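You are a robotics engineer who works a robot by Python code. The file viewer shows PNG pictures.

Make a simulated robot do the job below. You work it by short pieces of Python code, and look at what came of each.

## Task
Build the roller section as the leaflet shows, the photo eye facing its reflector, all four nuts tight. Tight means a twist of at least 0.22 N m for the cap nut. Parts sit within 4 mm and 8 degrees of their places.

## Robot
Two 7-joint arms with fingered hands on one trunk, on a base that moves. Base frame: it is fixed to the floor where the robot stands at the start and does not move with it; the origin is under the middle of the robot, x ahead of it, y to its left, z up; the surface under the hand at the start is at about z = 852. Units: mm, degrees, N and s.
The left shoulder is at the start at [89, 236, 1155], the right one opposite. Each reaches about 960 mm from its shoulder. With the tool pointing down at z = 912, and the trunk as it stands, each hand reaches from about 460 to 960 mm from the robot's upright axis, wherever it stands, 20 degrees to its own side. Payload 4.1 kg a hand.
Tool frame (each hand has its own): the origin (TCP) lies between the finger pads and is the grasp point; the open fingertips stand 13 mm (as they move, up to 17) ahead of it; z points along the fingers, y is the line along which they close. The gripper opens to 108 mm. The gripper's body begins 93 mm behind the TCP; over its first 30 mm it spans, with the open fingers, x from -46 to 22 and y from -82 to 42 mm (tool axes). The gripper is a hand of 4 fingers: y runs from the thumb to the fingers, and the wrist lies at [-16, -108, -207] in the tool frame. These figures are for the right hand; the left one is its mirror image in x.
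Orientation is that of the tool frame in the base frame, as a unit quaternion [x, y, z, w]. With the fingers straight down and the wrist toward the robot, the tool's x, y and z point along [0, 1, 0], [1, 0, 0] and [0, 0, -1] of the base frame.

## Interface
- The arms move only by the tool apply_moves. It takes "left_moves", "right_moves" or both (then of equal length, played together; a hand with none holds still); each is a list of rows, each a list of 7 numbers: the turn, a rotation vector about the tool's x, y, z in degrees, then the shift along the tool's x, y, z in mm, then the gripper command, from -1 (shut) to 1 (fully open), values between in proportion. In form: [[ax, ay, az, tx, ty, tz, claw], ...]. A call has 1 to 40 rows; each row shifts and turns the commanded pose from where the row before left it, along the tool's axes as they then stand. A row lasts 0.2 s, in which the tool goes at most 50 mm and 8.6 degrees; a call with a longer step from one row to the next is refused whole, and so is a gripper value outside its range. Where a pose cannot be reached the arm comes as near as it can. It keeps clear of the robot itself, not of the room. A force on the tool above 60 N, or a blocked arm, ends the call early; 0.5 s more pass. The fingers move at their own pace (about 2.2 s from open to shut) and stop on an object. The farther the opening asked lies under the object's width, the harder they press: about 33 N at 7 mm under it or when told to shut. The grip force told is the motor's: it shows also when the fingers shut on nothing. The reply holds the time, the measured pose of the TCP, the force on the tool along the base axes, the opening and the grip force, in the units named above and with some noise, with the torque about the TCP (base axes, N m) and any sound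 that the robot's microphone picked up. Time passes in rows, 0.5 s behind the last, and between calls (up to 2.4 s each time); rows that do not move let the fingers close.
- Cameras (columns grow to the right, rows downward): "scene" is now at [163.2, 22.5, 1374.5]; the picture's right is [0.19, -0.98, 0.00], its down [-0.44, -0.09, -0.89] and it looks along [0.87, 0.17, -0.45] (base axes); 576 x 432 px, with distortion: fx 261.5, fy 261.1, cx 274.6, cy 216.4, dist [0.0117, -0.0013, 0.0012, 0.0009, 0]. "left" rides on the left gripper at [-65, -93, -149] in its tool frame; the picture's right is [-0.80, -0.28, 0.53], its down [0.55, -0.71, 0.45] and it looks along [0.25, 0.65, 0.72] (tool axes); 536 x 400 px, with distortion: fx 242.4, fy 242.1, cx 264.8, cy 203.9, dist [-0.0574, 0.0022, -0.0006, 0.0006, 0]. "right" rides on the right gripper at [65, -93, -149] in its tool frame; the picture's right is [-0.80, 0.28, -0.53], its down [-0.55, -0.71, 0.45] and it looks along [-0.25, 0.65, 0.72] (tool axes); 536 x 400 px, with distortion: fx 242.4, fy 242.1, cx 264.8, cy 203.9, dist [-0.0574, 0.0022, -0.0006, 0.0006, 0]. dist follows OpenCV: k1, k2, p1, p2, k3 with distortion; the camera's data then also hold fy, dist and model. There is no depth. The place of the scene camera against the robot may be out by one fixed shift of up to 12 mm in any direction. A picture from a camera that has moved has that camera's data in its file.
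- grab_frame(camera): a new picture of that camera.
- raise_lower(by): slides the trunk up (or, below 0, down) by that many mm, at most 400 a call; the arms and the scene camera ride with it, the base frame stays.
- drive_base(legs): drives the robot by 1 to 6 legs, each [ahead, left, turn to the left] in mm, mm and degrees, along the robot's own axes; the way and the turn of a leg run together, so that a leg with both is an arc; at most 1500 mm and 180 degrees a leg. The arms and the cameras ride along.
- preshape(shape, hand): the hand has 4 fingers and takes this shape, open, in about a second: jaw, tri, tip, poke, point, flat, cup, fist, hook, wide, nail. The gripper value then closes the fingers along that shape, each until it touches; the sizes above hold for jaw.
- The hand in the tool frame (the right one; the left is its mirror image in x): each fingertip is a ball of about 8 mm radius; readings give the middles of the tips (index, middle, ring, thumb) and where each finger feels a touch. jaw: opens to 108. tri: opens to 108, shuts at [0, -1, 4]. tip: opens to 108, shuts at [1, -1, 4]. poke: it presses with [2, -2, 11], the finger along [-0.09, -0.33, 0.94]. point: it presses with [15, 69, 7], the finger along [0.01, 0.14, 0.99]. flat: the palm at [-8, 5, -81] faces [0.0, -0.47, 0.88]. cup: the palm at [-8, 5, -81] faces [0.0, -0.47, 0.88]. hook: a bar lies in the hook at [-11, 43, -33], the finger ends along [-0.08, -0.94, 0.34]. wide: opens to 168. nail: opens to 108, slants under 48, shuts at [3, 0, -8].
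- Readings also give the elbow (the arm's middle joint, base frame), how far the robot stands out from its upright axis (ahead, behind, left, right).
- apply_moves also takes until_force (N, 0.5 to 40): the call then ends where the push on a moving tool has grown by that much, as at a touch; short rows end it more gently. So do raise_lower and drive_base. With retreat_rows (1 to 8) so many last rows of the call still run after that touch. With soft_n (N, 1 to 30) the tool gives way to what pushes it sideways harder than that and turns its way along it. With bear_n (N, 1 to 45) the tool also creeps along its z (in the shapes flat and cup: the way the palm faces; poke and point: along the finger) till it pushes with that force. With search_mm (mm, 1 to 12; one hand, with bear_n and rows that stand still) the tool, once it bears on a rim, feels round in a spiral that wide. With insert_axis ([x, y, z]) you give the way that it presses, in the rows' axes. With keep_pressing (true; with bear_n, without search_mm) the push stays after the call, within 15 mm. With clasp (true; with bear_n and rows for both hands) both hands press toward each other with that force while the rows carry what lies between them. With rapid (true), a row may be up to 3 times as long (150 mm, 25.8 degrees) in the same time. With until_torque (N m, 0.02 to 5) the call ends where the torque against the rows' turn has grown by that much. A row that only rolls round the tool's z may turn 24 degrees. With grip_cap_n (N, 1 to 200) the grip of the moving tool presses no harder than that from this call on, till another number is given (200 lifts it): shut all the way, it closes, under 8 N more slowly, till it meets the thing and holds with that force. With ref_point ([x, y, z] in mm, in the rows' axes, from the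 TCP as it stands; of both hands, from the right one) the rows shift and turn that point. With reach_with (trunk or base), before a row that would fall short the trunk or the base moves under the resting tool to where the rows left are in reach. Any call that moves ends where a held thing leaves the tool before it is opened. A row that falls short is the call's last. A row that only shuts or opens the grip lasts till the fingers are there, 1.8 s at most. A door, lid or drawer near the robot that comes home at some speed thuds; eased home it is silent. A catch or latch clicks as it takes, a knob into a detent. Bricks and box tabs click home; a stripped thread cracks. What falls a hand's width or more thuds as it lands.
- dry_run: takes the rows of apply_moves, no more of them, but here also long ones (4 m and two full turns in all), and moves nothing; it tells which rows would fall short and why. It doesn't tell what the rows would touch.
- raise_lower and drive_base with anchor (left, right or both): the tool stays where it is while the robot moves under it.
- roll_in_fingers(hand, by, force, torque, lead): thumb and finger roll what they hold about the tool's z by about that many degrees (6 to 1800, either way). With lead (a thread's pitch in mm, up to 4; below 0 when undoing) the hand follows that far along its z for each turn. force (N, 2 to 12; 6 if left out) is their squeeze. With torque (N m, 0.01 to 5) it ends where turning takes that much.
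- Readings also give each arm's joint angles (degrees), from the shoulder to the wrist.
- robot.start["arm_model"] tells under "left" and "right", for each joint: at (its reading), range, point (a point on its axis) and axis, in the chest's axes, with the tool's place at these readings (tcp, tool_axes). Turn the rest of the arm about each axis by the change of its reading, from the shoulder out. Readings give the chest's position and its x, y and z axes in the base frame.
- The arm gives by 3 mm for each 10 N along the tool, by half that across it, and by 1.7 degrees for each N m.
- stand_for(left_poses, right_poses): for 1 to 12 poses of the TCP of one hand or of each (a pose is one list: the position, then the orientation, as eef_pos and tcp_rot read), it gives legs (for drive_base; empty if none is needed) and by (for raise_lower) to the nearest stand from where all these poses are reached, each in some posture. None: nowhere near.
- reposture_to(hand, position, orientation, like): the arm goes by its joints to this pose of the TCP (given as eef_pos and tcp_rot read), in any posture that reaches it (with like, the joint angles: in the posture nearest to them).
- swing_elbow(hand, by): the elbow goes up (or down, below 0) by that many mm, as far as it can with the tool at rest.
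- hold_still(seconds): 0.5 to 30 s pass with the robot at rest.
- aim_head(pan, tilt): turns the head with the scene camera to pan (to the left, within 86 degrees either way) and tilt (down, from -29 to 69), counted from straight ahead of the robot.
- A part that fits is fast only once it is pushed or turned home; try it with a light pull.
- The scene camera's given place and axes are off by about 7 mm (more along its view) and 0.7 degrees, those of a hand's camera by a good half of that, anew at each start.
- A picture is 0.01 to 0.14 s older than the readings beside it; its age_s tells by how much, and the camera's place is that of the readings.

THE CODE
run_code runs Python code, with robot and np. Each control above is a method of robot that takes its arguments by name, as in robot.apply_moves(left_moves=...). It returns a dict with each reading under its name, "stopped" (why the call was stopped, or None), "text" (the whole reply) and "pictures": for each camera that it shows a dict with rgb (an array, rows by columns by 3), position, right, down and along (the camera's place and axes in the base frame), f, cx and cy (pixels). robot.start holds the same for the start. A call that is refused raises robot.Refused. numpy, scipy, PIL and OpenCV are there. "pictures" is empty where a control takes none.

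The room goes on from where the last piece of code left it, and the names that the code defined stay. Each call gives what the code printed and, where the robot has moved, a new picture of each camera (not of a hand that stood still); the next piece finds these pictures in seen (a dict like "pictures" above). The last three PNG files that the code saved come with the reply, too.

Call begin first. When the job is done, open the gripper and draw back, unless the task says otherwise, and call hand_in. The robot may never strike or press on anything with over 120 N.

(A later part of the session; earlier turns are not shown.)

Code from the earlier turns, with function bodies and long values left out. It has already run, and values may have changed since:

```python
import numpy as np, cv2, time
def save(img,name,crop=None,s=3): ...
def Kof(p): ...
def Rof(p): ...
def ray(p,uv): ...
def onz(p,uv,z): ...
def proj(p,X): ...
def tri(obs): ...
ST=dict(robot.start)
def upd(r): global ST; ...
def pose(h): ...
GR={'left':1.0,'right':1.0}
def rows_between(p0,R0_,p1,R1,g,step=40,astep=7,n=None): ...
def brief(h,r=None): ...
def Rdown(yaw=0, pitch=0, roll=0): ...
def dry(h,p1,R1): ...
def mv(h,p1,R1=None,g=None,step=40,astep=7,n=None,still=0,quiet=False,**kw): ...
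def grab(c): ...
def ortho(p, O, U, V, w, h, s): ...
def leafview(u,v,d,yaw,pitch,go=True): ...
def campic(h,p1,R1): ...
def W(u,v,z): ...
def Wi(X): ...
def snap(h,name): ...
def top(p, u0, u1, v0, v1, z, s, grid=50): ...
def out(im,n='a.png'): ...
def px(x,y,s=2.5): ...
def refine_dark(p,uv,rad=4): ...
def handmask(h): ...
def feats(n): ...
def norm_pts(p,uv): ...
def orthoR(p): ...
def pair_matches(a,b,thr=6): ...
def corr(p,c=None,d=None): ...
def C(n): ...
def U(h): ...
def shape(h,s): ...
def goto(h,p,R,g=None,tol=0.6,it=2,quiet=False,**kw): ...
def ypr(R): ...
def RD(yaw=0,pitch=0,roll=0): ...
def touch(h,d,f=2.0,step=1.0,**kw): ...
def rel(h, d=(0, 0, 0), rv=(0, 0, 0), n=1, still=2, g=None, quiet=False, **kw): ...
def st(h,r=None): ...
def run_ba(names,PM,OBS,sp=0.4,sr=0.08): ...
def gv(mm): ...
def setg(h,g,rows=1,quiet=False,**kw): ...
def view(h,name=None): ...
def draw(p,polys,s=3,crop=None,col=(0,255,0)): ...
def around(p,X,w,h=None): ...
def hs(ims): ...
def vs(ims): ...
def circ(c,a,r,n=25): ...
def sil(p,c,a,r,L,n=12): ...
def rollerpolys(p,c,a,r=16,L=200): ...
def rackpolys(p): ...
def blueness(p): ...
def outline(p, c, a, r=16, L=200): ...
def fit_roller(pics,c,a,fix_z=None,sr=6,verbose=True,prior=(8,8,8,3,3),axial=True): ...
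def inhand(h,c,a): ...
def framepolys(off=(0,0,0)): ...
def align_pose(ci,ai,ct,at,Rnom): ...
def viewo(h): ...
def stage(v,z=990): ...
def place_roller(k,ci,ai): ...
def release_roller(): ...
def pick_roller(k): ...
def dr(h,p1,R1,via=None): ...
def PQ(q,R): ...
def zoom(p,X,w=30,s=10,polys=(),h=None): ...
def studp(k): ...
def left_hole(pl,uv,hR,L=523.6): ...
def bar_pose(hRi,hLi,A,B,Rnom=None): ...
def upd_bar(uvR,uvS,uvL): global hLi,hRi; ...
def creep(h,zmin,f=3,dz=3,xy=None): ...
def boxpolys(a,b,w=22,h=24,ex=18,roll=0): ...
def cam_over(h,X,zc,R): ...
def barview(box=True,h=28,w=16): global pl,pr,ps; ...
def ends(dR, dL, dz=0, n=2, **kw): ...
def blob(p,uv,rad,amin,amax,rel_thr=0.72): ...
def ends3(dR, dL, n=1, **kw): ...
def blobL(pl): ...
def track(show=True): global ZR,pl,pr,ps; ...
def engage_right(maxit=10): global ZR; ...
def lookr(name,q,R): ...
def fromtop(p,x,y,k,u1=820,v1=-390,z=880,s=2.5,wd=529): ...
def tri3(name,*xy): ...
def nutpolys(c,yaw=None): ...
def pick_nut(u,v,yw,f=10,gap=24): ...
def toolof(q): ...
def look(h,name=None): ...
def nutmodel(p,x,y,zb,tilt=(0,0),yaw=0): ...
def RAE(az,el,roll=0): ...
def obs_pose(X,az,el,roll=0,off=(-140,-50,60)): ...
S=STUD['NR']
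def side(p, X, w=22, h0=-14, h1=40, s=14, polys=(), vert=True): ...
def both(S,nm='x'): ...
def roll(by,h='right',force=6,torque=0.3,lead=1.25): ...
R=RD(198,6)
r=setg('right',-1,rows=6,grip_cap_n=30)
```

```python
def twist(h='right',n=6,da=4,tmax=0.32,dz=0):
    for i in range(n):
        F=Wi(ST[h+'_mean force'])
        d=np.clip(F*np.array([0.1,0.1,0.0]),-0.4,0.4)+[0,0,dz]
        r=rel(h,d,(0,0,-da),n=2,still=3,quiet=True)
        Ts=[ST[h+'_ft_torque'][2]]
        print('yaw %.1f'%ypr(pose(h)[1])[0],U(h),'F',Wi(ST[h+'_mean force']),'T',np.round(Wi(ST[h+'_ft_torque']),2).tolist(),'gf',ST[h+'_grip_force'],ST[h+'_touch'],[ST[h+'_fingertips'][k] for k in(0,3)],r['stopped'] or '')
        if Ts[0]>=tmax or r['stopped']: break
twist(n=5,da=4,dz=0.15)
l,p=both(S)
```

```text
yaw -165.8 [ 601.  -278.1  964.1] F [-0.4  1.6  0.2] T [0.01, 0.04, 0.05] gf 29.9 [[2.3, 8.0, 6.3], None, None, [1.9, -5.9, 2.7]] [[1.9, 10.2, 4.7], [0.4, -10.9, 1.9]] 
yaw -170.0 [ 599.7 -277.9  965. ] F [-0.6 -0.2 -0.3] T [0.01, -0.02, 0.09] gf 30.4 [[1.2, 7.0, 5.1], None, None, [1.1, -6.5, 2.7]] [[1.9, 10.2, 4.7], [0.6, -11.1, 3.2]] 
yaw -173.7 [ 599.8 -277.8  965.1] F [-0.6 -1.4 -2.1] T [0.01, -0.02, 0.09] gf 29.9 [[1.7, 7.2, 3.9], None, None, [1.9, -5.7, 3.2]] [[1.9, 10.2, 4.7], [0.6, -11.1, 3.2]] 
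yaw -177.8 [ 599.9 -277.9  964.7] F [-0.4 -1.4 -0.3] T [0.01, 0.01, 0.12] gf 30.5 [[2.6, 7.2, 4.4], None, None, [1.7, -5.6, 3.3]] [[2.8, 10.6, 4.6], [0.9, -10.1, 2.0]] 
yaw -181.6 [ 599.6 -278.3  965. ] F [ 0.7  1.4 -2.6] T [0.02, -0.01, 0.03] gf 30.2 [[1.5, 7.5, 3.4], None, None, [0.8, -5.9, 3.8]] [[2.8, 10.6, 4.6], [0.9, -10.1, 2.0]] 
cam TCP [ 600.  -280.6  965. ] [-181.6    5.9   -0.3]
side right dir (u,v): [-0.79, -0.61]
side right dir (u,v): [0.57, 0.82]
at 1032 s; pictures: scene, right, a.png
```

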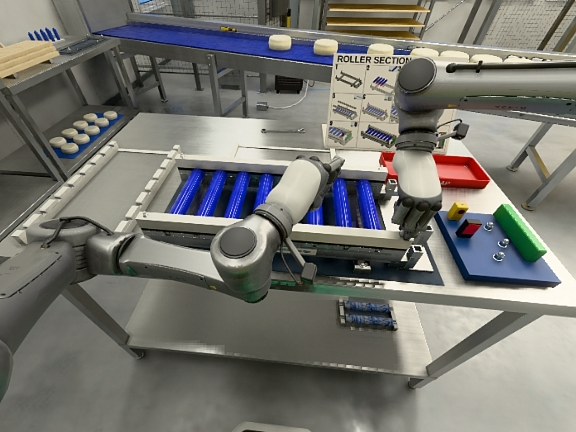

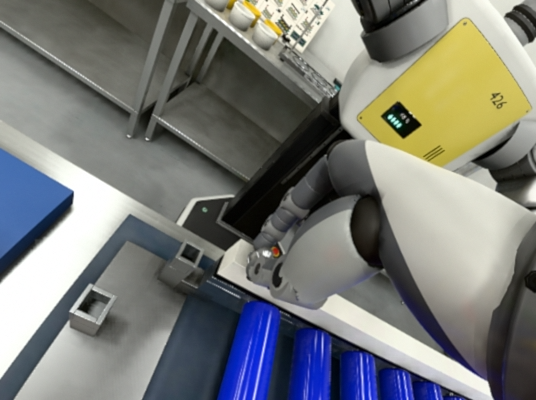

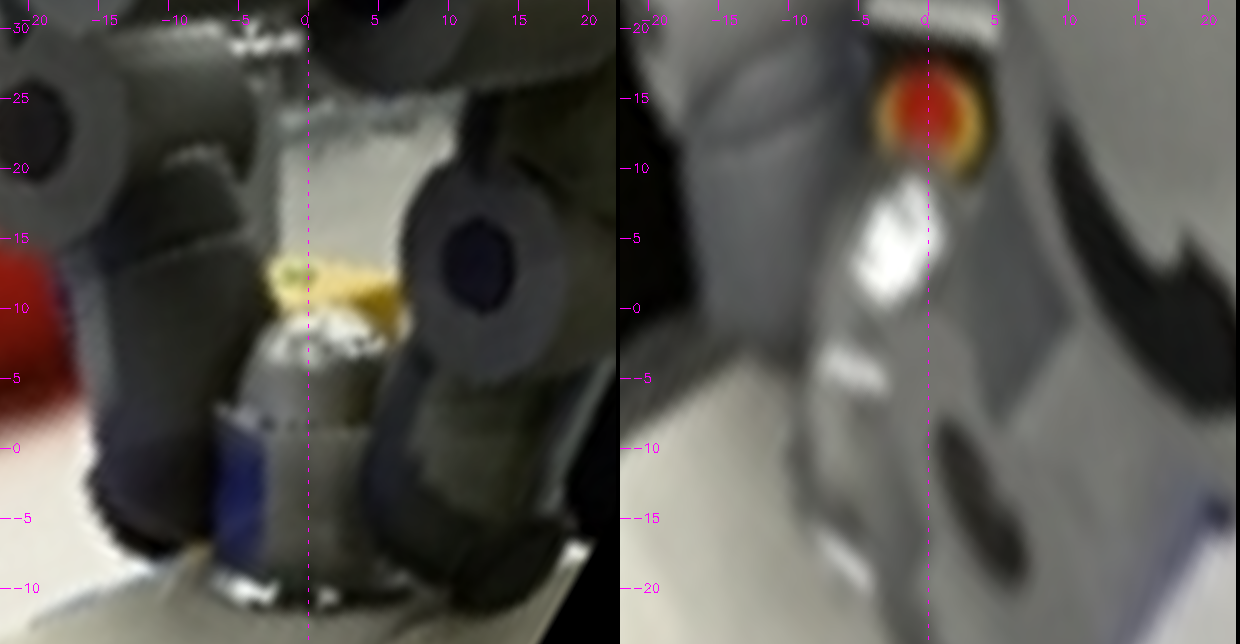

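```python
twist(n=9,da=5,dz=0.0)
l,p=both(S)
```

```text
yaw -186.8 [ 599.8 -277.9  965. ] F [-0.5 -0.7 -2.5] T [-0.01, 0.05, 0.09] gf 29.7 [[2.0, 7.0, 4.8], None, None, [2.4, -6.8, 3.5]] [[2.8, 10.6, 4.6], [0.9, -10.1, 2.0]] 
yaw 168.2 [ 599.7 -278.   964.8] F [-1.  -0.9 -0.8] T [0.02, -0.03, 0.15] gf 29.9 [[2.6, 6.9, 3.7], None, None, [1.8, -5.4, 2.6]] [[2.8, 10.6, 4.6], [0.9, -10.1, 2.0]] 
yaw 163.4 [ 599.3 -278.1  965.1] F [ 1.2 -0.2 -2.3] T [0.04, -0.04, 0.16] gf 29.9 [[1.5, 6.2, 3.8], None, None, [1.8, -6.7, 3.3]] [[3.0, 10.2, 5.3], [0.8, -12.1, 2.4]] 
yaw 158.3 [ 599.5 -278.3  965.2] F [-0.4  0.2 -2.6] T [0.01, -0.02, 0.18] gf 29.9 [[1.9, 6.4, 4.1], None, None, [2.4, -7.5, 3.0]] [[3.0, 10.2, 5.3], [0.8, -12.1, 2.4]] 
yaw 153.2 [ 599.6 -278.4  965.2] F [-0.9 -0.4 -2.9] T [0.0, 0.03, 0.19] gf 29.9 [[2.6, 6.8, 3.8], None, None, [1.9, -7.4, 2.9]] [[3.0, 10.2, 5.3], [0.8, -12.1, 2.4]] 
yaw 148.2 [ 600.1 -277.9  964.4] F [-1.  -0.6 -3. ] T [0.03, 0.04, 0.14] gf 30.1 [[2.2, 7.2, 4.3], None, None, [1.1, -7.4, 3.7]] [[3.0, 10.2, 5.3], [0.8, -12.1, 2.4]] 
yaw 143.7 [ 600.1 -277.7  964.5] F [-0.5 -0.4 -2.1] T [0.05, -0.1, 0.27] gf 29.8 [[2.5, 7.6, 4.3], None, None, [1.6, -9.6, 5.4]] [[3.0, 10.2, 5.3], [0.1, -11.9, 1.7]] 
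yaw 138.6 [ 600.8 -276.6  965.1] F [-0.2  2.4 -0.3] T [0.04, -0.17, 0.43] gf 30.2 [[2.5, 7.5, 3.8], None, None, [2.9, -12.6, 7.3]] [[4.0, 9.9, 5.1], [-0.2, -12.8, 3.3]] 
cam TCP [ 599.9 -277.8  965. ] [138.7   6.   -0.1]
side right dir (u,v): [-0.79, -0.61]
side right dir (u,v): [0.96, 0.28]
at 1044 s; pictures: scene, right, a.png
```

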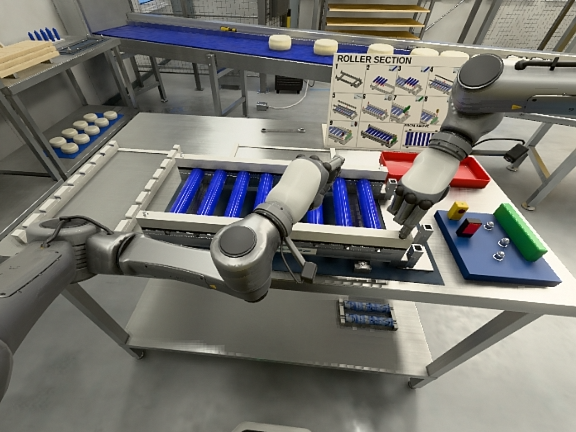

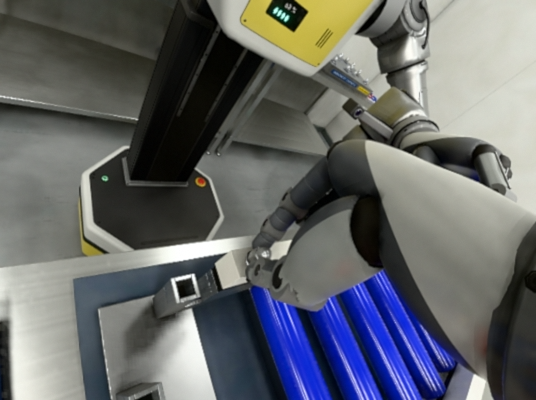

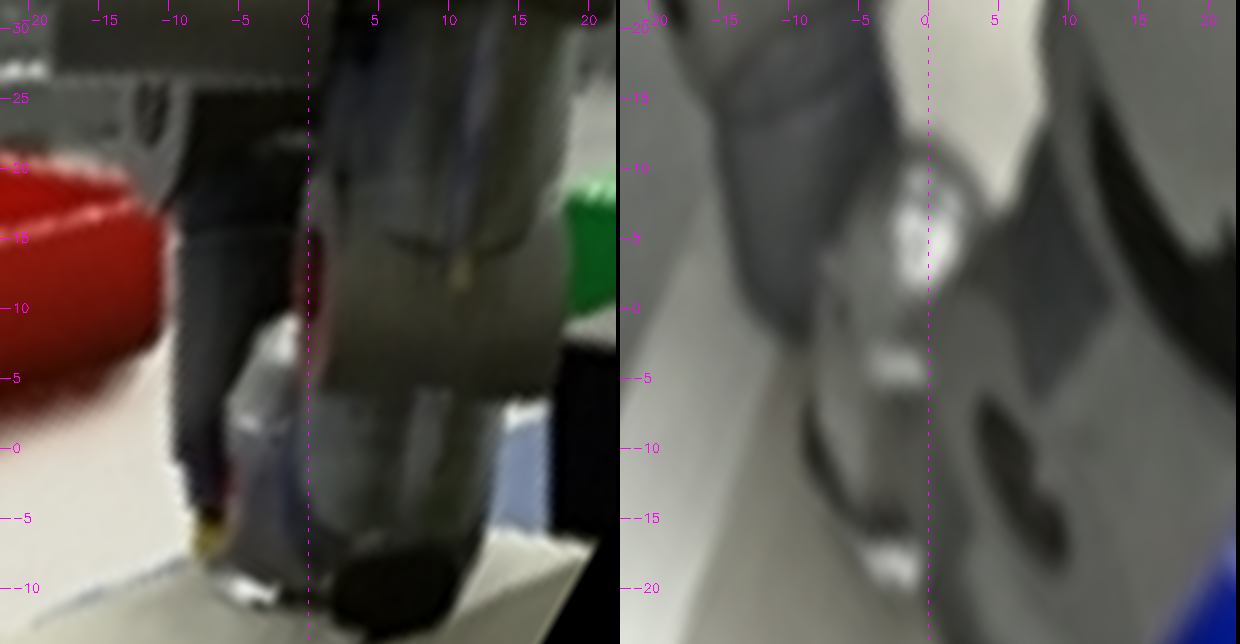

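```python
rel('right',(0,0,0.5),(0,0,4),n=2,still=1)
setg('right',gv(22),rows=2)
rel('right',(0,0,6),n=2,still=0)
R=RD(205,6)
mv('right',W(600,-278,971),R,astep=6,quiet=True)
goto('right',W(600.2,-278,965.3),R,astep=2,it=2)
l,p=both(S)
```

```text
R t 1045.5 uvz [ 599.7 -278.2  965.6] ypr [142.44, 5.96, -0.06] F [-0.1  0.5 -0.3] T [0.01, -0.07, 0.23] gap 5.5 gf 30.2  ['right_touch: [[2.2, 7.2, 3.7], -, -, [1.9, -10.1, 6.3]]']
R t 1047.8 uvz [ 600.4 -277.7  966.8] ypr [142.02, 6.01, 0.06] F [-0.   0.6  0.1] T [0.03, 0.02, 0.03] gap 22.1 gf 0.0  ['right_mean force: [-0.49, -0.11, -0.79]']
[[0.0, 18.9, 3.8], [-8.5, -4.0, -51.5], [-27.2, -7.8, -59.6], [-0.2, -19.9, 4.3]]
R t 1048.6 uvz [ 599.8 -278.   972.4] ypr [142.08, 6.08, 0.16] F [-0.6  1.  -0.1] T [-0.02, 0.03, 0.02] gap 22.1 gf 0.1  
R t 1052.9 uvz [ 598.8 -278.4  965.2] ypr [-154.96, 5.84, 0.01] F [-0.8 -0.6 -0.2] T [0.0, 0.0, 0.01] gap 22.1 gf 0.1  
cam TCP [ 598.4 -278.9  965.1] [-155.1    5.7   -0.1]
side right dir (u,v): [-0.79, -0.61]
side right dir (u,v): [0.14, 0.99]
at 1053 s; pictures: scene, right, a.png
```

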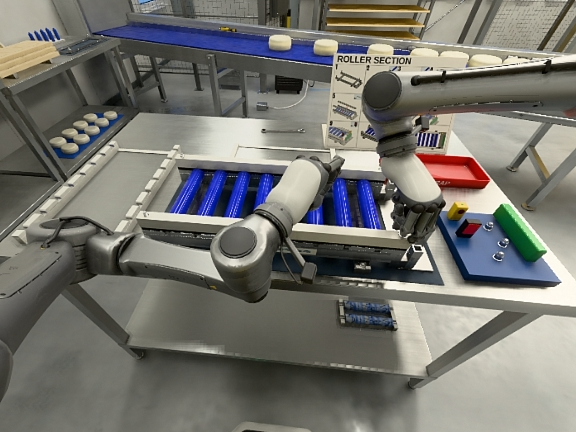

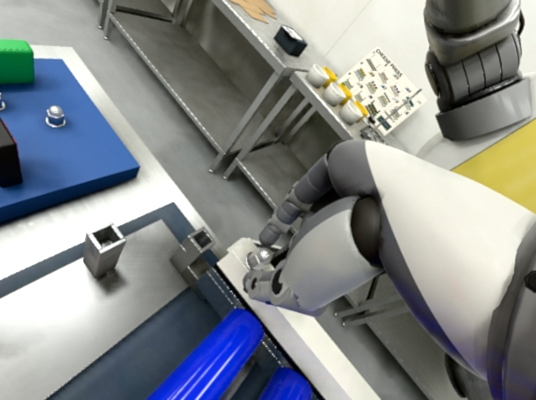

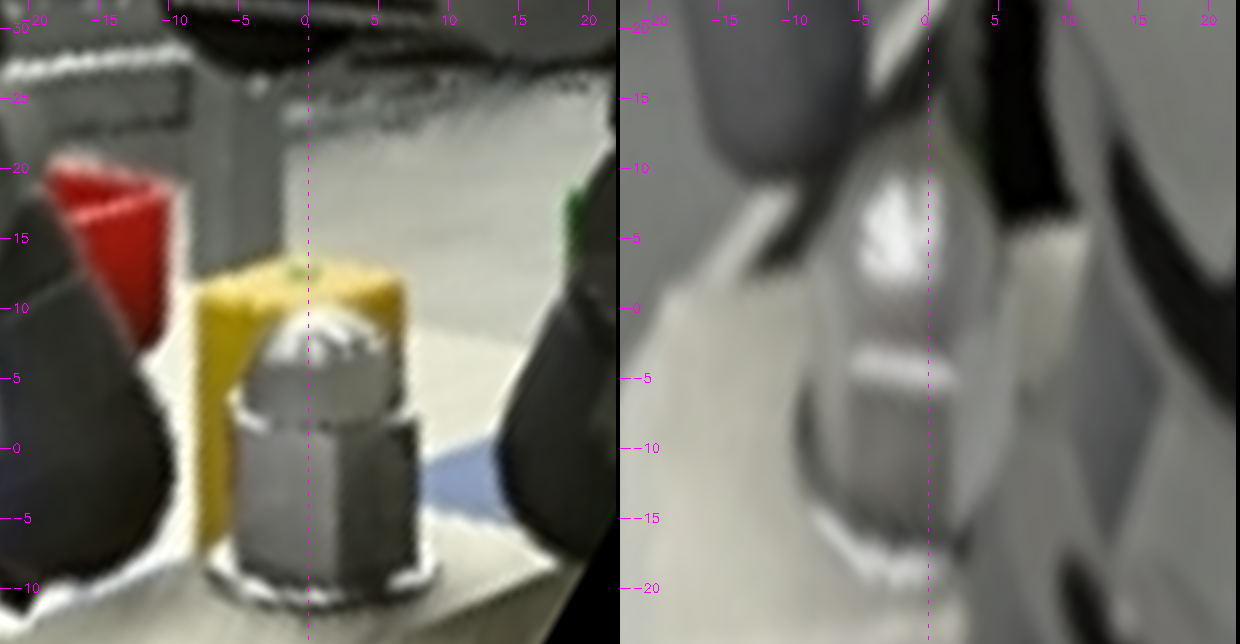

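```python
R=RD(211,5)
goto('right',W(600.2,-278,965.5),R,astep=3,it=1)
r=setg('right',-1,rows=3,grip_cap_n=10)
r=setg('right',-1,rows=6,grip_cap_n=40)
twist(n=12,da=5,tmax=0.34)
l,p=both(S)
```

```text
R t 1054.6 uvz [ 600.5 -277.8  965.5] ypr [-149.16, 5.18, 0.03] F [-0.1  0.2  0.2] T [0.02, -0.02, 0.0] gap 22.1 gf 0.0  
R t 1056.5 uvz [ 600.9 -278.2  965.4] ypr [-149.17, 4.87, 0.14] F [ 1.4 -0.8 -0.1] T [0.05, -0.13, -0.04] gap 8.6 gf 10.2  ['right_mean force: [0.85, -0.09, 0.2]', 'right_touch: [[-0.2, 6.8, 3.9], -, -, [-4.2, -14.1, 10.2]]']
[[0.8, 12.4, 3.7], [-9.4, -3.1, -60.9], [-26.5, -5.4, -69.6], [0.1, -14.6, 4.8]]
R t 1058.2 uvz [ 601.2 -279.7  965.3] ypr [-148.91, 4.72, 0.19] F [ 4.8 -4.4  0.5] T [-0.03, -0.07, 0.0] gap 5.7 gf 33.2  ['right_mean force: [4.0, -3.1, 0.09]', 'right_touch: [[0.7, 6.6, 4.2], -, -, [-1.9, -9.3, 6.2]]']
[[0.4, 9.8, 4.1], [-9.3, -1.8, -62.7], [-28.1, -4.2, -70.9], [0.2, -12.0, 3.6]]
yaw -154.3 [ 604.1 -284.6  964.1] F [ 12.2 -15.    0.9] T [-0.12, -0.14, -0.07] gf 12.1 [[-1.3, -3.3, 6.2], None, None, None] [[4.1, -3.7, 1.0], [-0.2, -12.5, 4.6]] 
yaw -159.2 [ 602.9 -285.2  964.2] F [  8.3 -18.1   1.7] T [-0.1, 0.01, -0.08] gf 33.0 [[-1.3, -3.3, 6.2], None, None, None] [[4.5, -3.8, 0.7], [0.2, -8.9, 3.5]] 
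yaw -164.2 [ 602.8 -285.2  964.1] F [  4.5 -14.7   0.6] T [-0.09, 0.01, -0.05] gf 32.8 [[-1.3, -3.3, 6.2], None, None, None] [[4.5, -3.8, 0.7], [0.2, -8.9, 3.5]] 
yaw -169.1 [ 602.7 -285.1  964.1] F [  3.9 -13.8   1.8] T [-0.01, 0.0, -0.02] gf 33.0 [[-1.3, -3.3, 6.2], None, None, None] [[4.5, -3.8, 0.7], [0.2, -8.9, 3.5]] 
yaw -174.2 [ 602.7 -285.2  964.1] F [  2.9 -14.3   1.3] T [-0.04, 0.01, 0.03] gf 32.7 [[-1.3, -3.3, 6.2], None, None, None] [[4.5, -3.8, 0.7], [0.2, -8.9, 3.5]] 
yaw -179.0 [ 602.6 -285.5  964. ] F [  1.7 -13.7   1.3] T [-0.03, -0.03, 0.1] gf 33.1 [[-1.3, -3.3, 6.2], None, None, None] [[4.5, -3.8, 0.7], [0.2, -8.9, 3.5]] 
yaw -184.0 [ 602.5 -285.9  964.7] F [  2.  -13.8   1. ] T [-0.04, -0.0, 0.01] gf 33.1 [[-1.3, -3.3, 6.2], None, None, None] [[4.5, -3.8, 0.7], [0.6, -10.0, 4.1]] 
yaw -188.7 [ 602.3 -286.1  964.6] F [  1.3 -14.9   0.9] T [-0.03, 0.0, 0.04] gf 32.5 [[-1.3, -3.3, 6.2], None, None, None] [[4.5, -3.8, 0.7], [0.6, -10.0, 4.1]] 
yaw 166.0 [ 602.5 -286.2  964.6] F [ -0.7 -13.3   1.2] T [-0.05, -0.02, 0.02] gf 33.2 [[-1.3, -3.3, 6.2], None, None, None] [[4.5, -3.8, 0.7], [0.6, -10.0, 4.1]] 
yaw 162.1 [ 601.8 -286.6  964.4] F [ -0.7 -13.3   1.2] T [0.01, -0.03, 0.02] gf 32.7 [[-1.3, -3.3, 6.2], None, None, None] [[4.5, -3.8, 0.7], [0.6, -10.0, 4.1]] stopped in row 3 (right hand): the held thing left the tool; the commanded pose is now the measured one
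cam TCP [ 602.1 -288.5  963.6] [162.    5.2   0.5]
side right dir (u,v): [-0.79, -0.61]
side right dir (u,v): [0.79, 0.61]
at 1073 s; pictures: scene, right, a.png
```

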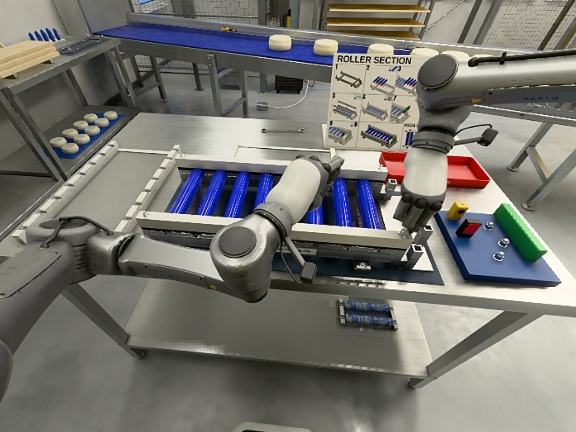

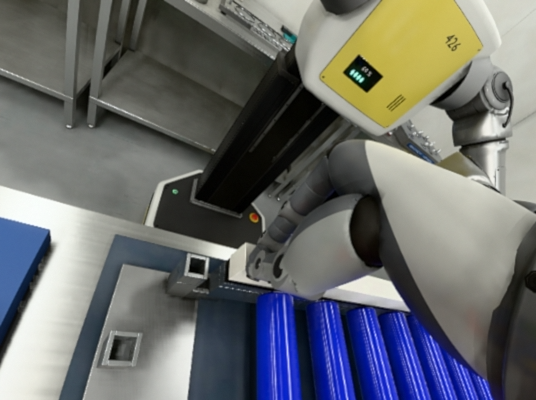

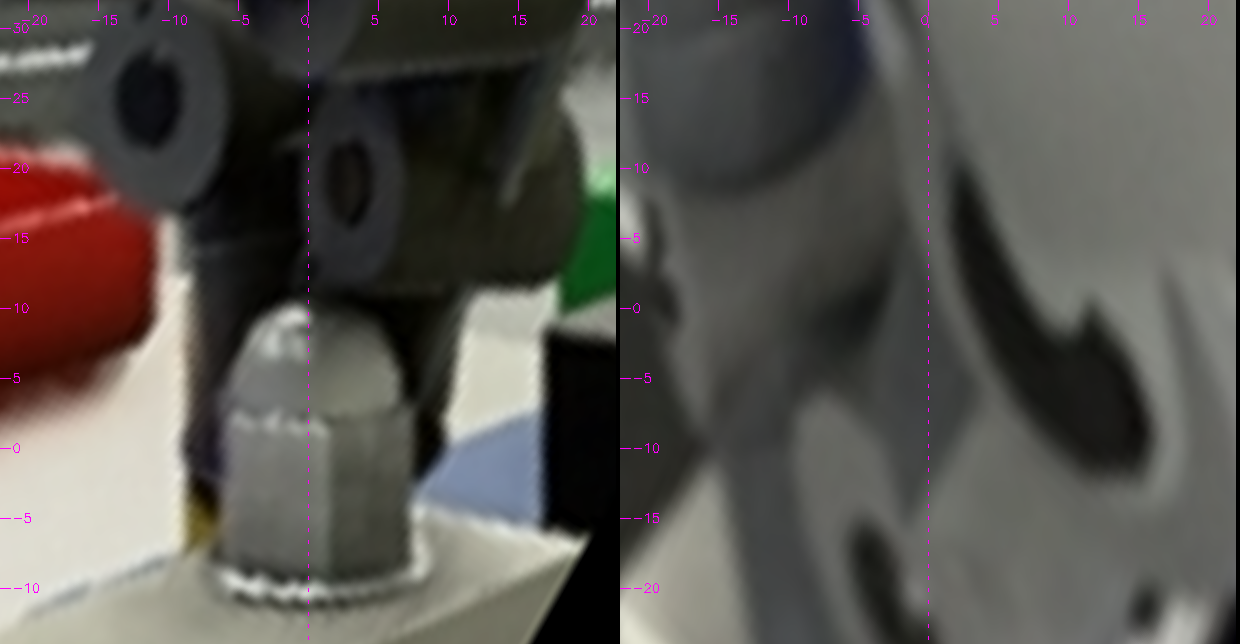

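```python
rel('right',(0,-2.5,0),n=2,still=1)
rel('right',(0,-1,12),n=3,still=0)
mv('right',W(602,-288,990),None,quiet=True)
setg('right',gv(22),rows=2)
R=RD(166,2)
goto('right',W(600,-277.8,988),R,astep=3,it=1)
goto('right',W(600,-277.8,972),R,step=4,it=1)
goto('right',W(600,-277.8,965.8),R,step=2,it=2)
l,p=both(S)
```

```text
R t 1073.9 uvz [ 602.9 -287.5  965.1] ypr [162.02, 5.25, 0.51] F [0.1 0.5 0. ] T [0.0, 0.01, 0.0] gap 0.1 gf 32.9  
R t 1075.0 uvz [ 603.  -289.1  975.2] ypr [162.02, 5.25, 0.51] F [-0.5 -0.   0.3] T [-0.03, 0.02, -0.03] gap 0.1 gf 32.6  
R t 1076.9 uvz [ 601.  -287.5  991.3] ypr [162.02, 5.33, 0.43] F [0.6 0.  0.6] T [-0.02, 0.0, 0.0] gap 22.0 gf 0.0  ['right_mean force: [0.15, -0.14, -0.15]']
[[-0.5, 18.0, 3.6], [-9.2, -4.3, -50.1], [-27.5, -7.9, -59.9], [-1.5, -20.0, 3.0]]
R t 1078.3 uvz [ 600.7 -277.1  988. ] ypr [166.19, 1.86, 0.0] F [-0.2 -0.4  0.1] T [0.02, 0.03, 0.0] gap 22.1 gf 0.1  
R t 1080.2 uvz [ 598.4 -277.2  971.3] ypr [166.11, 2.43, 0.11] F [ 0.4 -0.2  0.1] T [-0.02, 0.01, 0.04] gap 22.1 gf 0.1  
R t 1082.5 uvz [ 600.6 -277.5  965.9] ypr [166.03, 1.78, 0.08] F [ 0.2  1.2 -0.2] T [-0.0, -0.02, 0.01] gap 22.1 gf 0.0  
cam TCP [ 601.5 -278.6  964.8] [166.    1.7   0.1]
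side right dir (u,v): [-0.79, -0.61]
side right dir (u,v): [0.75, 0.66]
at 1082 s; pictures: scene, right, a.png
```

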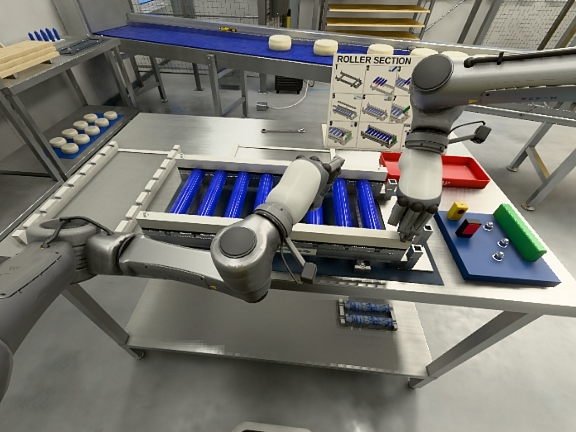

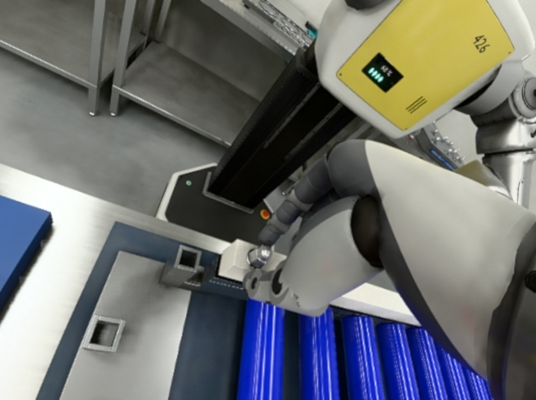

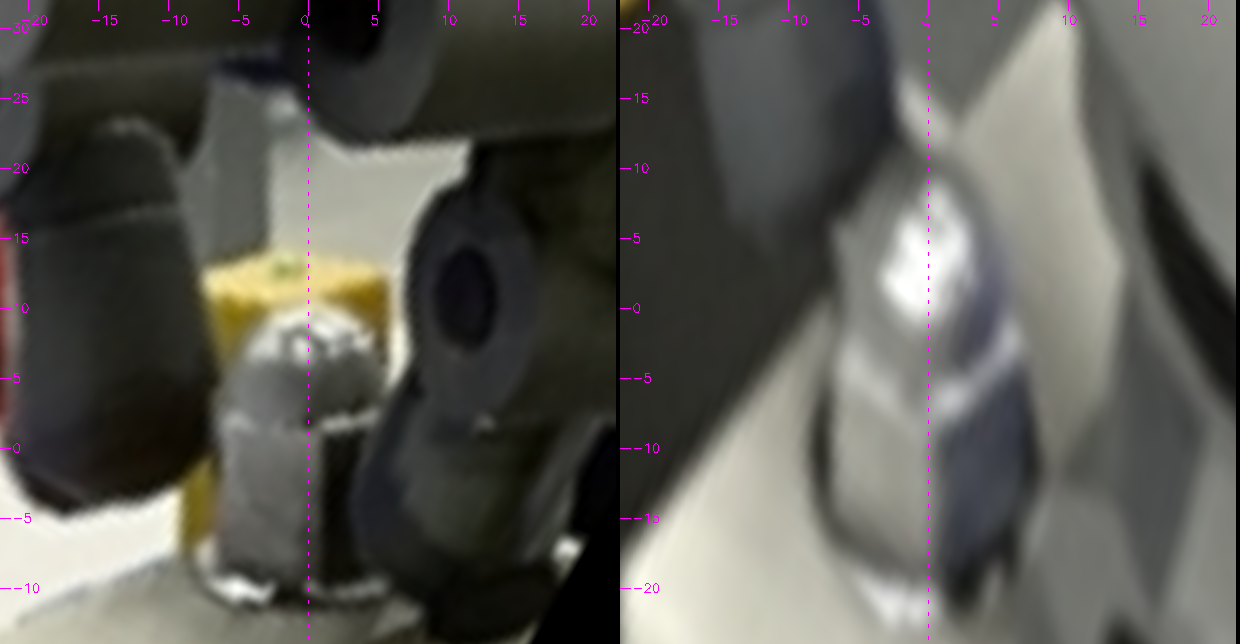

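```python
r=roll(150,force=10,torque=0.3)
print(r['stopped']); print([l for l in r['text'].split('\n') if not l.startswith('left')][-4:])
l,p=both(S)
```

```text
R t 1103.9 uvz [ 611.  -283.3  965.8] ypr [-134.58, 0.9, -1.28] F [ 0.3  0.1 -0.4] T [0.01, 0.02, 0.01] gap 6.9 gf 6.4 STOP the grip shut on nothing ['fingers rolled: 107.0', 'strokes: 2', 'stopped: the grip shut on nothing', 'right_mean force: [2.39, -1.43, 0.12]', 'right_touch: [-, -, -, [-5.0, -1.3, 1.8]]']
the grip shut on nothing
['head pan, tilt: [5.0, 44.9]', 'fingers rolled: 107.0', 'strokes: 2', 'stopped: the grip shut on nothing']
cam TCP [ 608.6 -283.6  965.9] [-134.6    0.9   -1.3]
side right dir (u,v): [-0.79, -0.61]
side right dir (u,v): [-0.09, 1.0]
at 1104 s; pictures: scene, right, a.png
```

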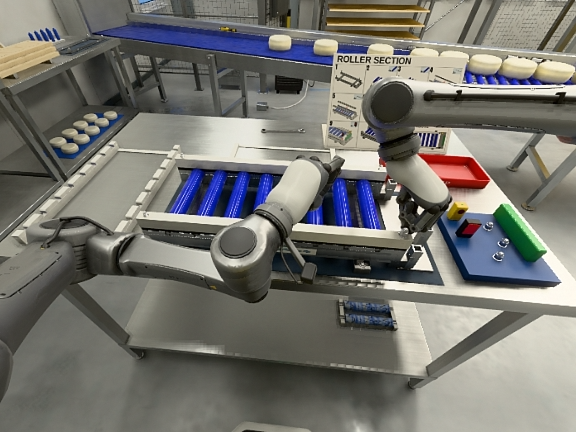

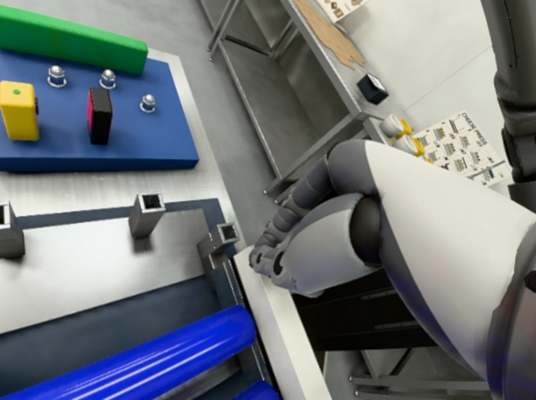

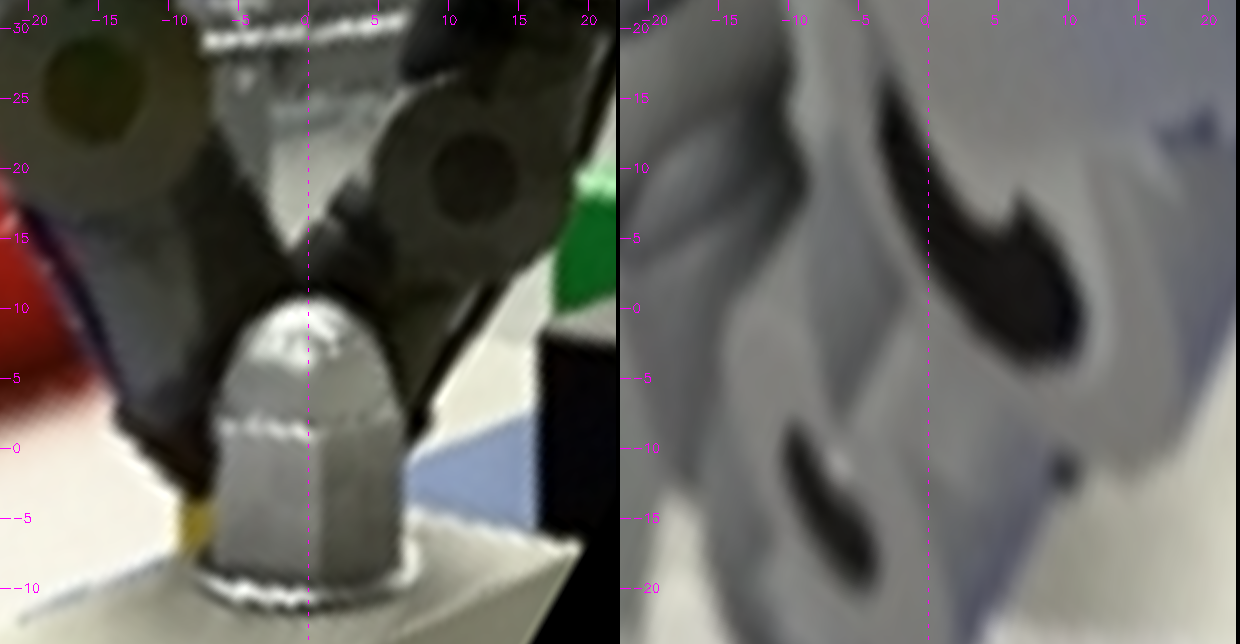

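```python
GR['right']=gv(7)
rel('right',(1.5,-1.5,0),n=1,still=0,quiet=True)
mv('right',W(612,-285,1000),None,step=8,quiet=True)
mv('right',W(600,-278,1005),RD(180),quiet=True)
shape('right','tri')
for g in (30,20,12,6):
    setg('right',gv(g),rows=2,quiet=True); print(g,ST['right_finger_gap'],ST['right_fingertips'])
l=look('left'); p=look('right')
out(hs([zoom(l,p['t'],50,6),zoom(p,p['t'],50,6)]),'a.png')
```

```text
[[8.9, 60.8, 4.2], [-8.9, 58.2, 4.9], [-27.1, -7.0, -58.7], [-6.3, -60.1, 2.0]] 102.0
30 27.4 [[9.7, 20.7, 4.5], [-10.0, 20.8, 4.1], [-27.0, -7.3, -60.1], [-1.0, -21.5, 2.4]]
20 20.9 [[8.5, 17.3, 3.8], [-9.3, 17.4, 4.1], [-26.8, -7.2, -59.9], [0.1, -16.5, 2.6]]
12 11.3 [[9.8, 13.6, 4.4], [-10.2, 12.6, 4.2], [-26.8, -7.2, -59.9], [0.2, -13.8, 3.0]]
6 6.7 [[9.2, 9.0, 3.0], [-9.0, 7.4, 3.1], [-27.1, -7.6, -60.3], [2.6, -4.8, 1.4]]
at 1114 s; pictures: scene, right, a.png
```

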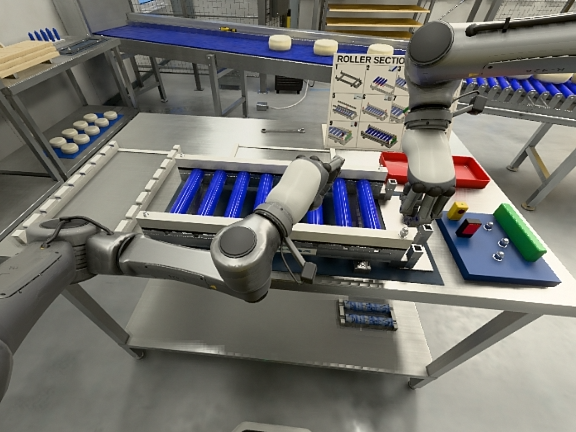

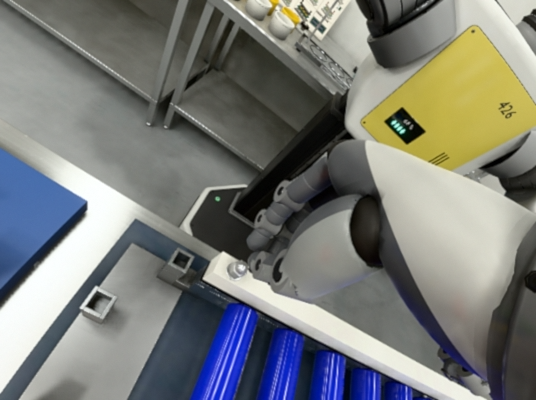

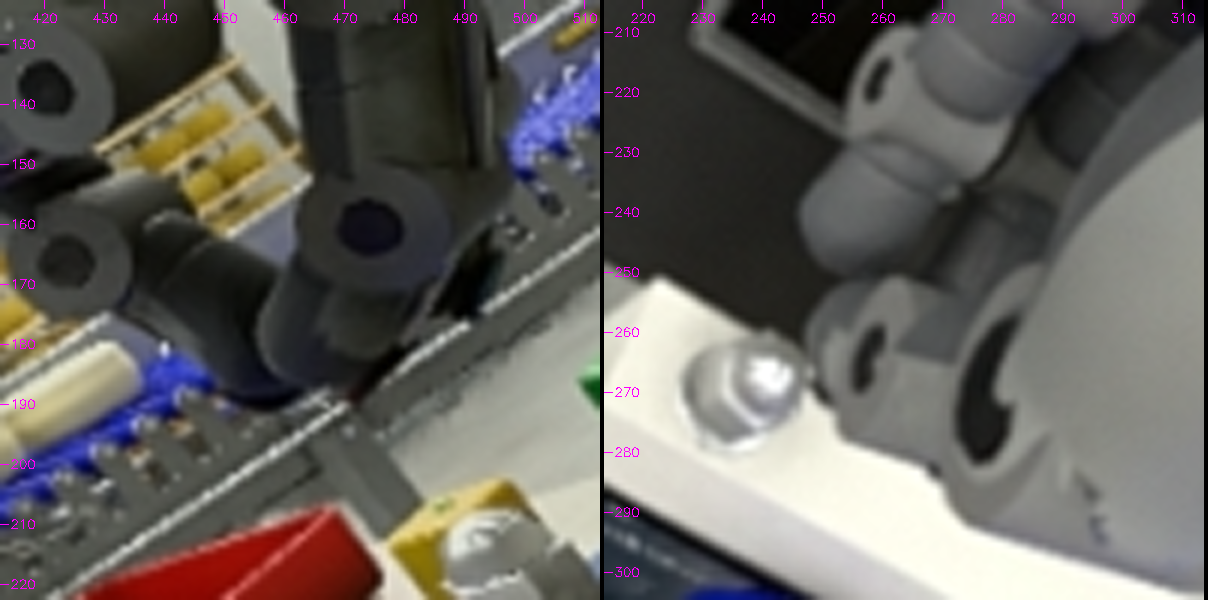

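```python
def twist(h='right',n=6,da=4,tmax=0.32,dz=0,nt=2):
    for i in range(n):
        F=Wi(ST[h+'_mean force'])
        d=np.array([0,0,dz])
        r=rel(h,d,(0,0,-da),n=2,still=3,quiet=True)
        T=ST[h+'_ft_torque'][2]; F=Wi(ST[h+'_mean force']); tc=ST[h+'_touch']
        print('yaw %.1f'%(ypr(pose(h)[1])[0]%360),U(h),'F',F,'T',np.round(Wi(ST[h+'_ft_torque']),2).tolist(),'gf',ST[h+'_grip_force'],tc,r['stopped'] or '')
        if T>=tmax or r['stopped'] or np.hypot(*F[:2])>7 or sum(t is not None for t in tc)<nt: break
setg('right',gv(24),rows=2,quiet=True)
R=RD(170,2); P=W(600,-278,0)-R.apply([0,1.5,0])*[1,1,0]
goto('right',P+[0,0,975],R,step=6,it=1)
goto('right',P+[0,0,966.3],R,step=2,it=2)
r=setg('right',-1,rows=4,grip_cap_n=7)
r=setg('right',-1,rows=4,grip_cap_n=18)
l,p=both(S)
```

```text
R t 1117.2 uvz [ 600.6 -278.2  975.7] ypr [170.0, 1.94, 0.18] F [-0.  -0.1  0.8] T [0.02, 0.04, -0.01] gap 23.2 gf 0.1  
R t 1119.6 uvz [ 601.1 -278.8  964.6] ypr [170.17, 2.35, -0.38] F [ 0.  -1.   0.6] T [-0.0, -0.02, 0.0] gap 23.2 gf 0.1  
R t 1121.4 uvz [ 601.2 -279.1  964.4] ypr [170.17, 2.35, -0.38] F [ 2.  -0.4  0.6] T [-0.01, -0.04, 0.01] gap 11.6 gf 2.8  ['right_mean force: [0.55, -0.29, 0.26]', 'right_touch: [[9.2, 9.4, 7.2], -, -, [-0.3, -5.3, 3.0]]']
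[[9.5, 12.3, 4.9], [-8.4, 15.2, 3.3], [-27.2, -7.2, -65.9], [0.3, -11.6, 2.9]]
R t 1122.7 uvz [ 600.9 -279.   964.5] ypr [169.85, 2.43, -0.29] F [ 4.9 -1.7  1.5] T [0.0, 0.08, -0.04] gap 8.4 gf 17.9  ['right_mean force: [2.44, -0.69, -0.15]', 'right_touch: [[11.8, 11.8, 11.3], [-5.0, 6.9, 0.9], -, [0.3, -4.1, 2.8]]']
[[8.6, 12.0, 3.6], [-10.5, 10.6, 1.6], [-26.7, -3.6, -70.9], [1.4, -9.5, 3.2]]
cam TCP [ 602.4 -279.3  964. ] [169.9   2.3  -0.3]
side right dir (u,v): [-0.79, -0.61]
side right dir (u,v): [0.7, 0.71]
at 1123 s; pictures: scene, right, a.png
```

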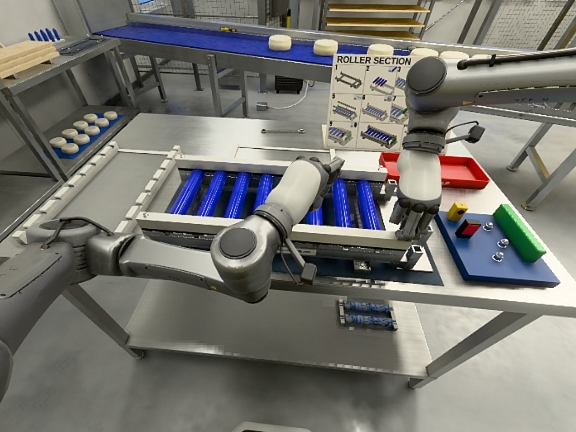

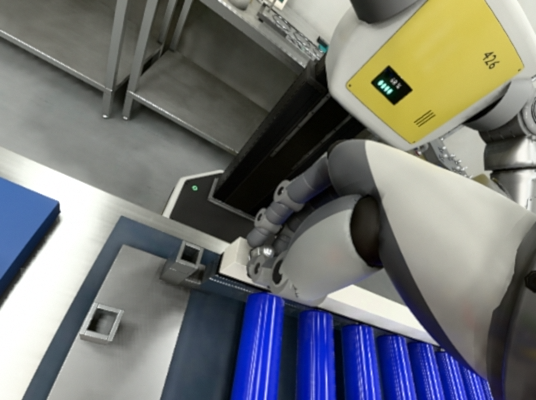

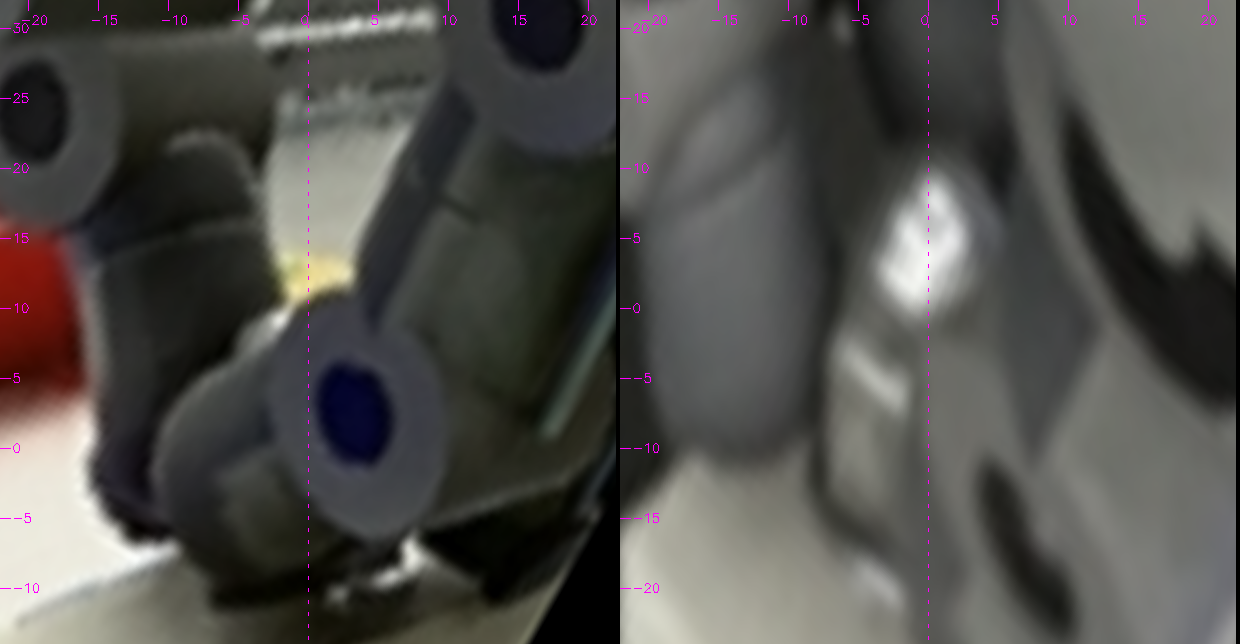

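```python
setg('right',gv(26),rows=2,quiet=True)
mv('right',W(600,-278,1000),None,step=8,quiet=True)
shape('right','tip'); setg('right',gv(20),rows=2,quiet=True)
R=RD(128,2); P=W(600,-278,0)-R.apply([2,-0.3,0])*[1,1,0]
goto('right',P+[0,0,985],R,it=1)
l0=look('left','l_nut')
r=mv('right',P+[0,0,967],R,step=2,still=2,until_force=3,quiet=True); st('right',r); print(ST['right_fingertips'])
l=look('left'); p=look('right')
t,Rt=p['t'],p['Rt']
def tips(p,h='right'):
    Ps=[]
    for k in(0,3):
        c=p['t']+p['Rt'].apply(ST[h+'_fingertips'][k]); d=c-p['position']; Ps.append(circ(c,d/np.linalg.norm(d),8))
    return Ps
out(hs([side(l0,S,h1=32,s=11),side(l,S,h1=32,s=11),zoom(p,t+Rt.apply([0,0,4]),26,10,tips(p))]),'a.png')
```

```text
[[1.5, 60.8, 3.3], [-9.5, -3.4, -48.3], [-26.9, -7.9, -61.0], [-7.2, -60.6, 2.0]] 104.5
R t 1131.8 uvz [ 601.6 -276.5  986.7] ypr [128.13, 2.08, -0.4] F [0.7 0.4 0.2] T [0.0, 0.0, 0.0] gap 20.0 gf 0.0  
R t 1134.4 uvz [ 601.8 -277.3  968.6] ypr [128.13, 2.08, -0.4] F [-1.1  0.9  0. ] T [-0.02, 0.01, 0.02] gap 20.0 gf 0.0  ['right_mean force: [-0.34, -0.05, 0.23]']
[[-0.3, 16.9, 3.9], [-8.8, -4.1, -51.1], [-27.4, -7.3, -59.8], [-1.3, -18.5, 2.9]]
side right dir (u,v): [-0.79, -0.61]
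side right dir (u,v): [-0.79, -0.61]
at 1134 s; pictures: scene, right, a.png
```

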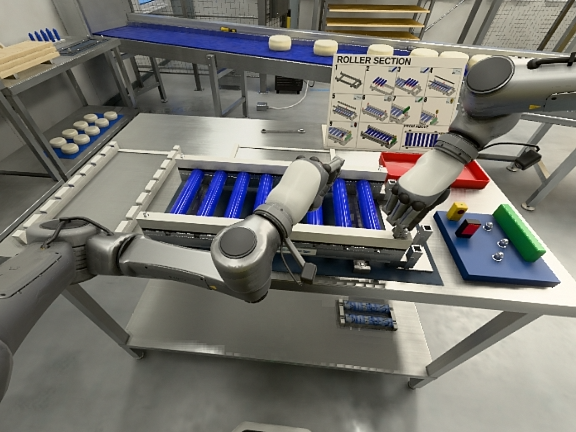

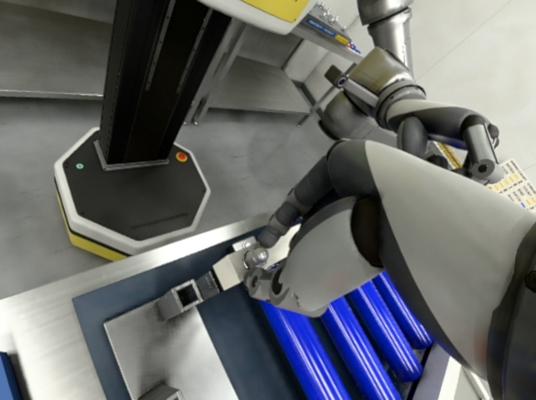

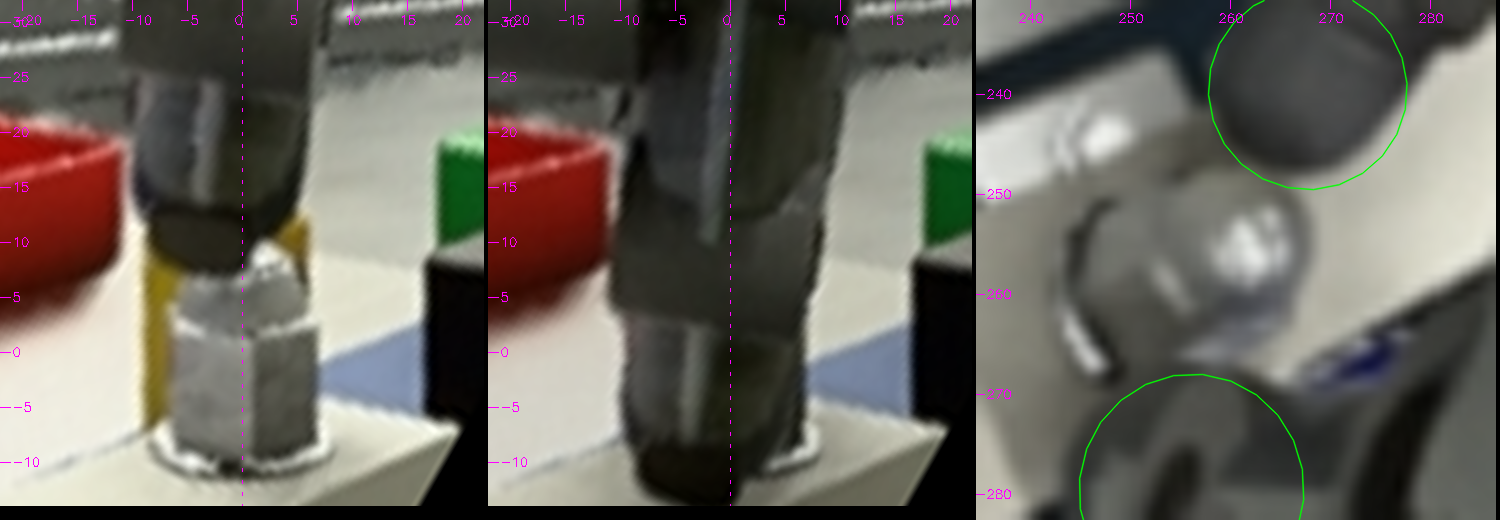

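```python
def domeoff(p,uv,zc=964.5):
    X=onz(p,uv,zc); d=p['Rt'].inv().apply(X-p['t']); print('nut in tool',d.round(1)); return d
def ownview(x=1.5,y=-0.3,zc=964.5,h='right'):
    p=look(h); t,Rt=p['t'],p['Rt']; c=t+Rt.apply([x,y,3.5]); c[2]=zc
    d=c-p['position']; Ps=[circ(c,d/np.linalg.norm(d),6.0),circ(c-[0,0,13.5],[0,0,1],8.3)]
    print('cam TCP',Wi(t),'target px',proj(p,c)[0].round(1))
    return p,hs([zoom(p,c,22,12),zoom(p,c,22,12,Ps+tips(p,h))])
rel('right',(0,0,3),n=1,still=0,quiet=True)
R=RD(168,3); P=W(600,-278,0)-R.apply([1.5,-0.3,0])*[1,1,0]
mv('right',P+[0,0,971],R,astep=5,still=1,quiet=True)
r=mv('right',P+[0,0,965.8],R,step=2,still=2,quiet=True); st('right',r)
p,im=ownview(); l=look('left')
out(hs([im,side(l,S,h1=24,s=13)]),'a.png')
```

```text
R t 1138.3 uvz [ 600.5 -277.4  965.2] ypr [167.8, 2.66, 0.49] F [-0.3 -0.6  0. ] T [-0.03, 0.01, -0.02] gap 20.0 gf 0.0  ['right_mean force: [-0.02, 0.13, 0.42]']
cam TCP [ 599.2 -277.4  964.5] target px [262.4 254.6]
side right dir (u,v): [-0.79, -0.61]
at 1138 s; pictures: scene, right, a.png
```

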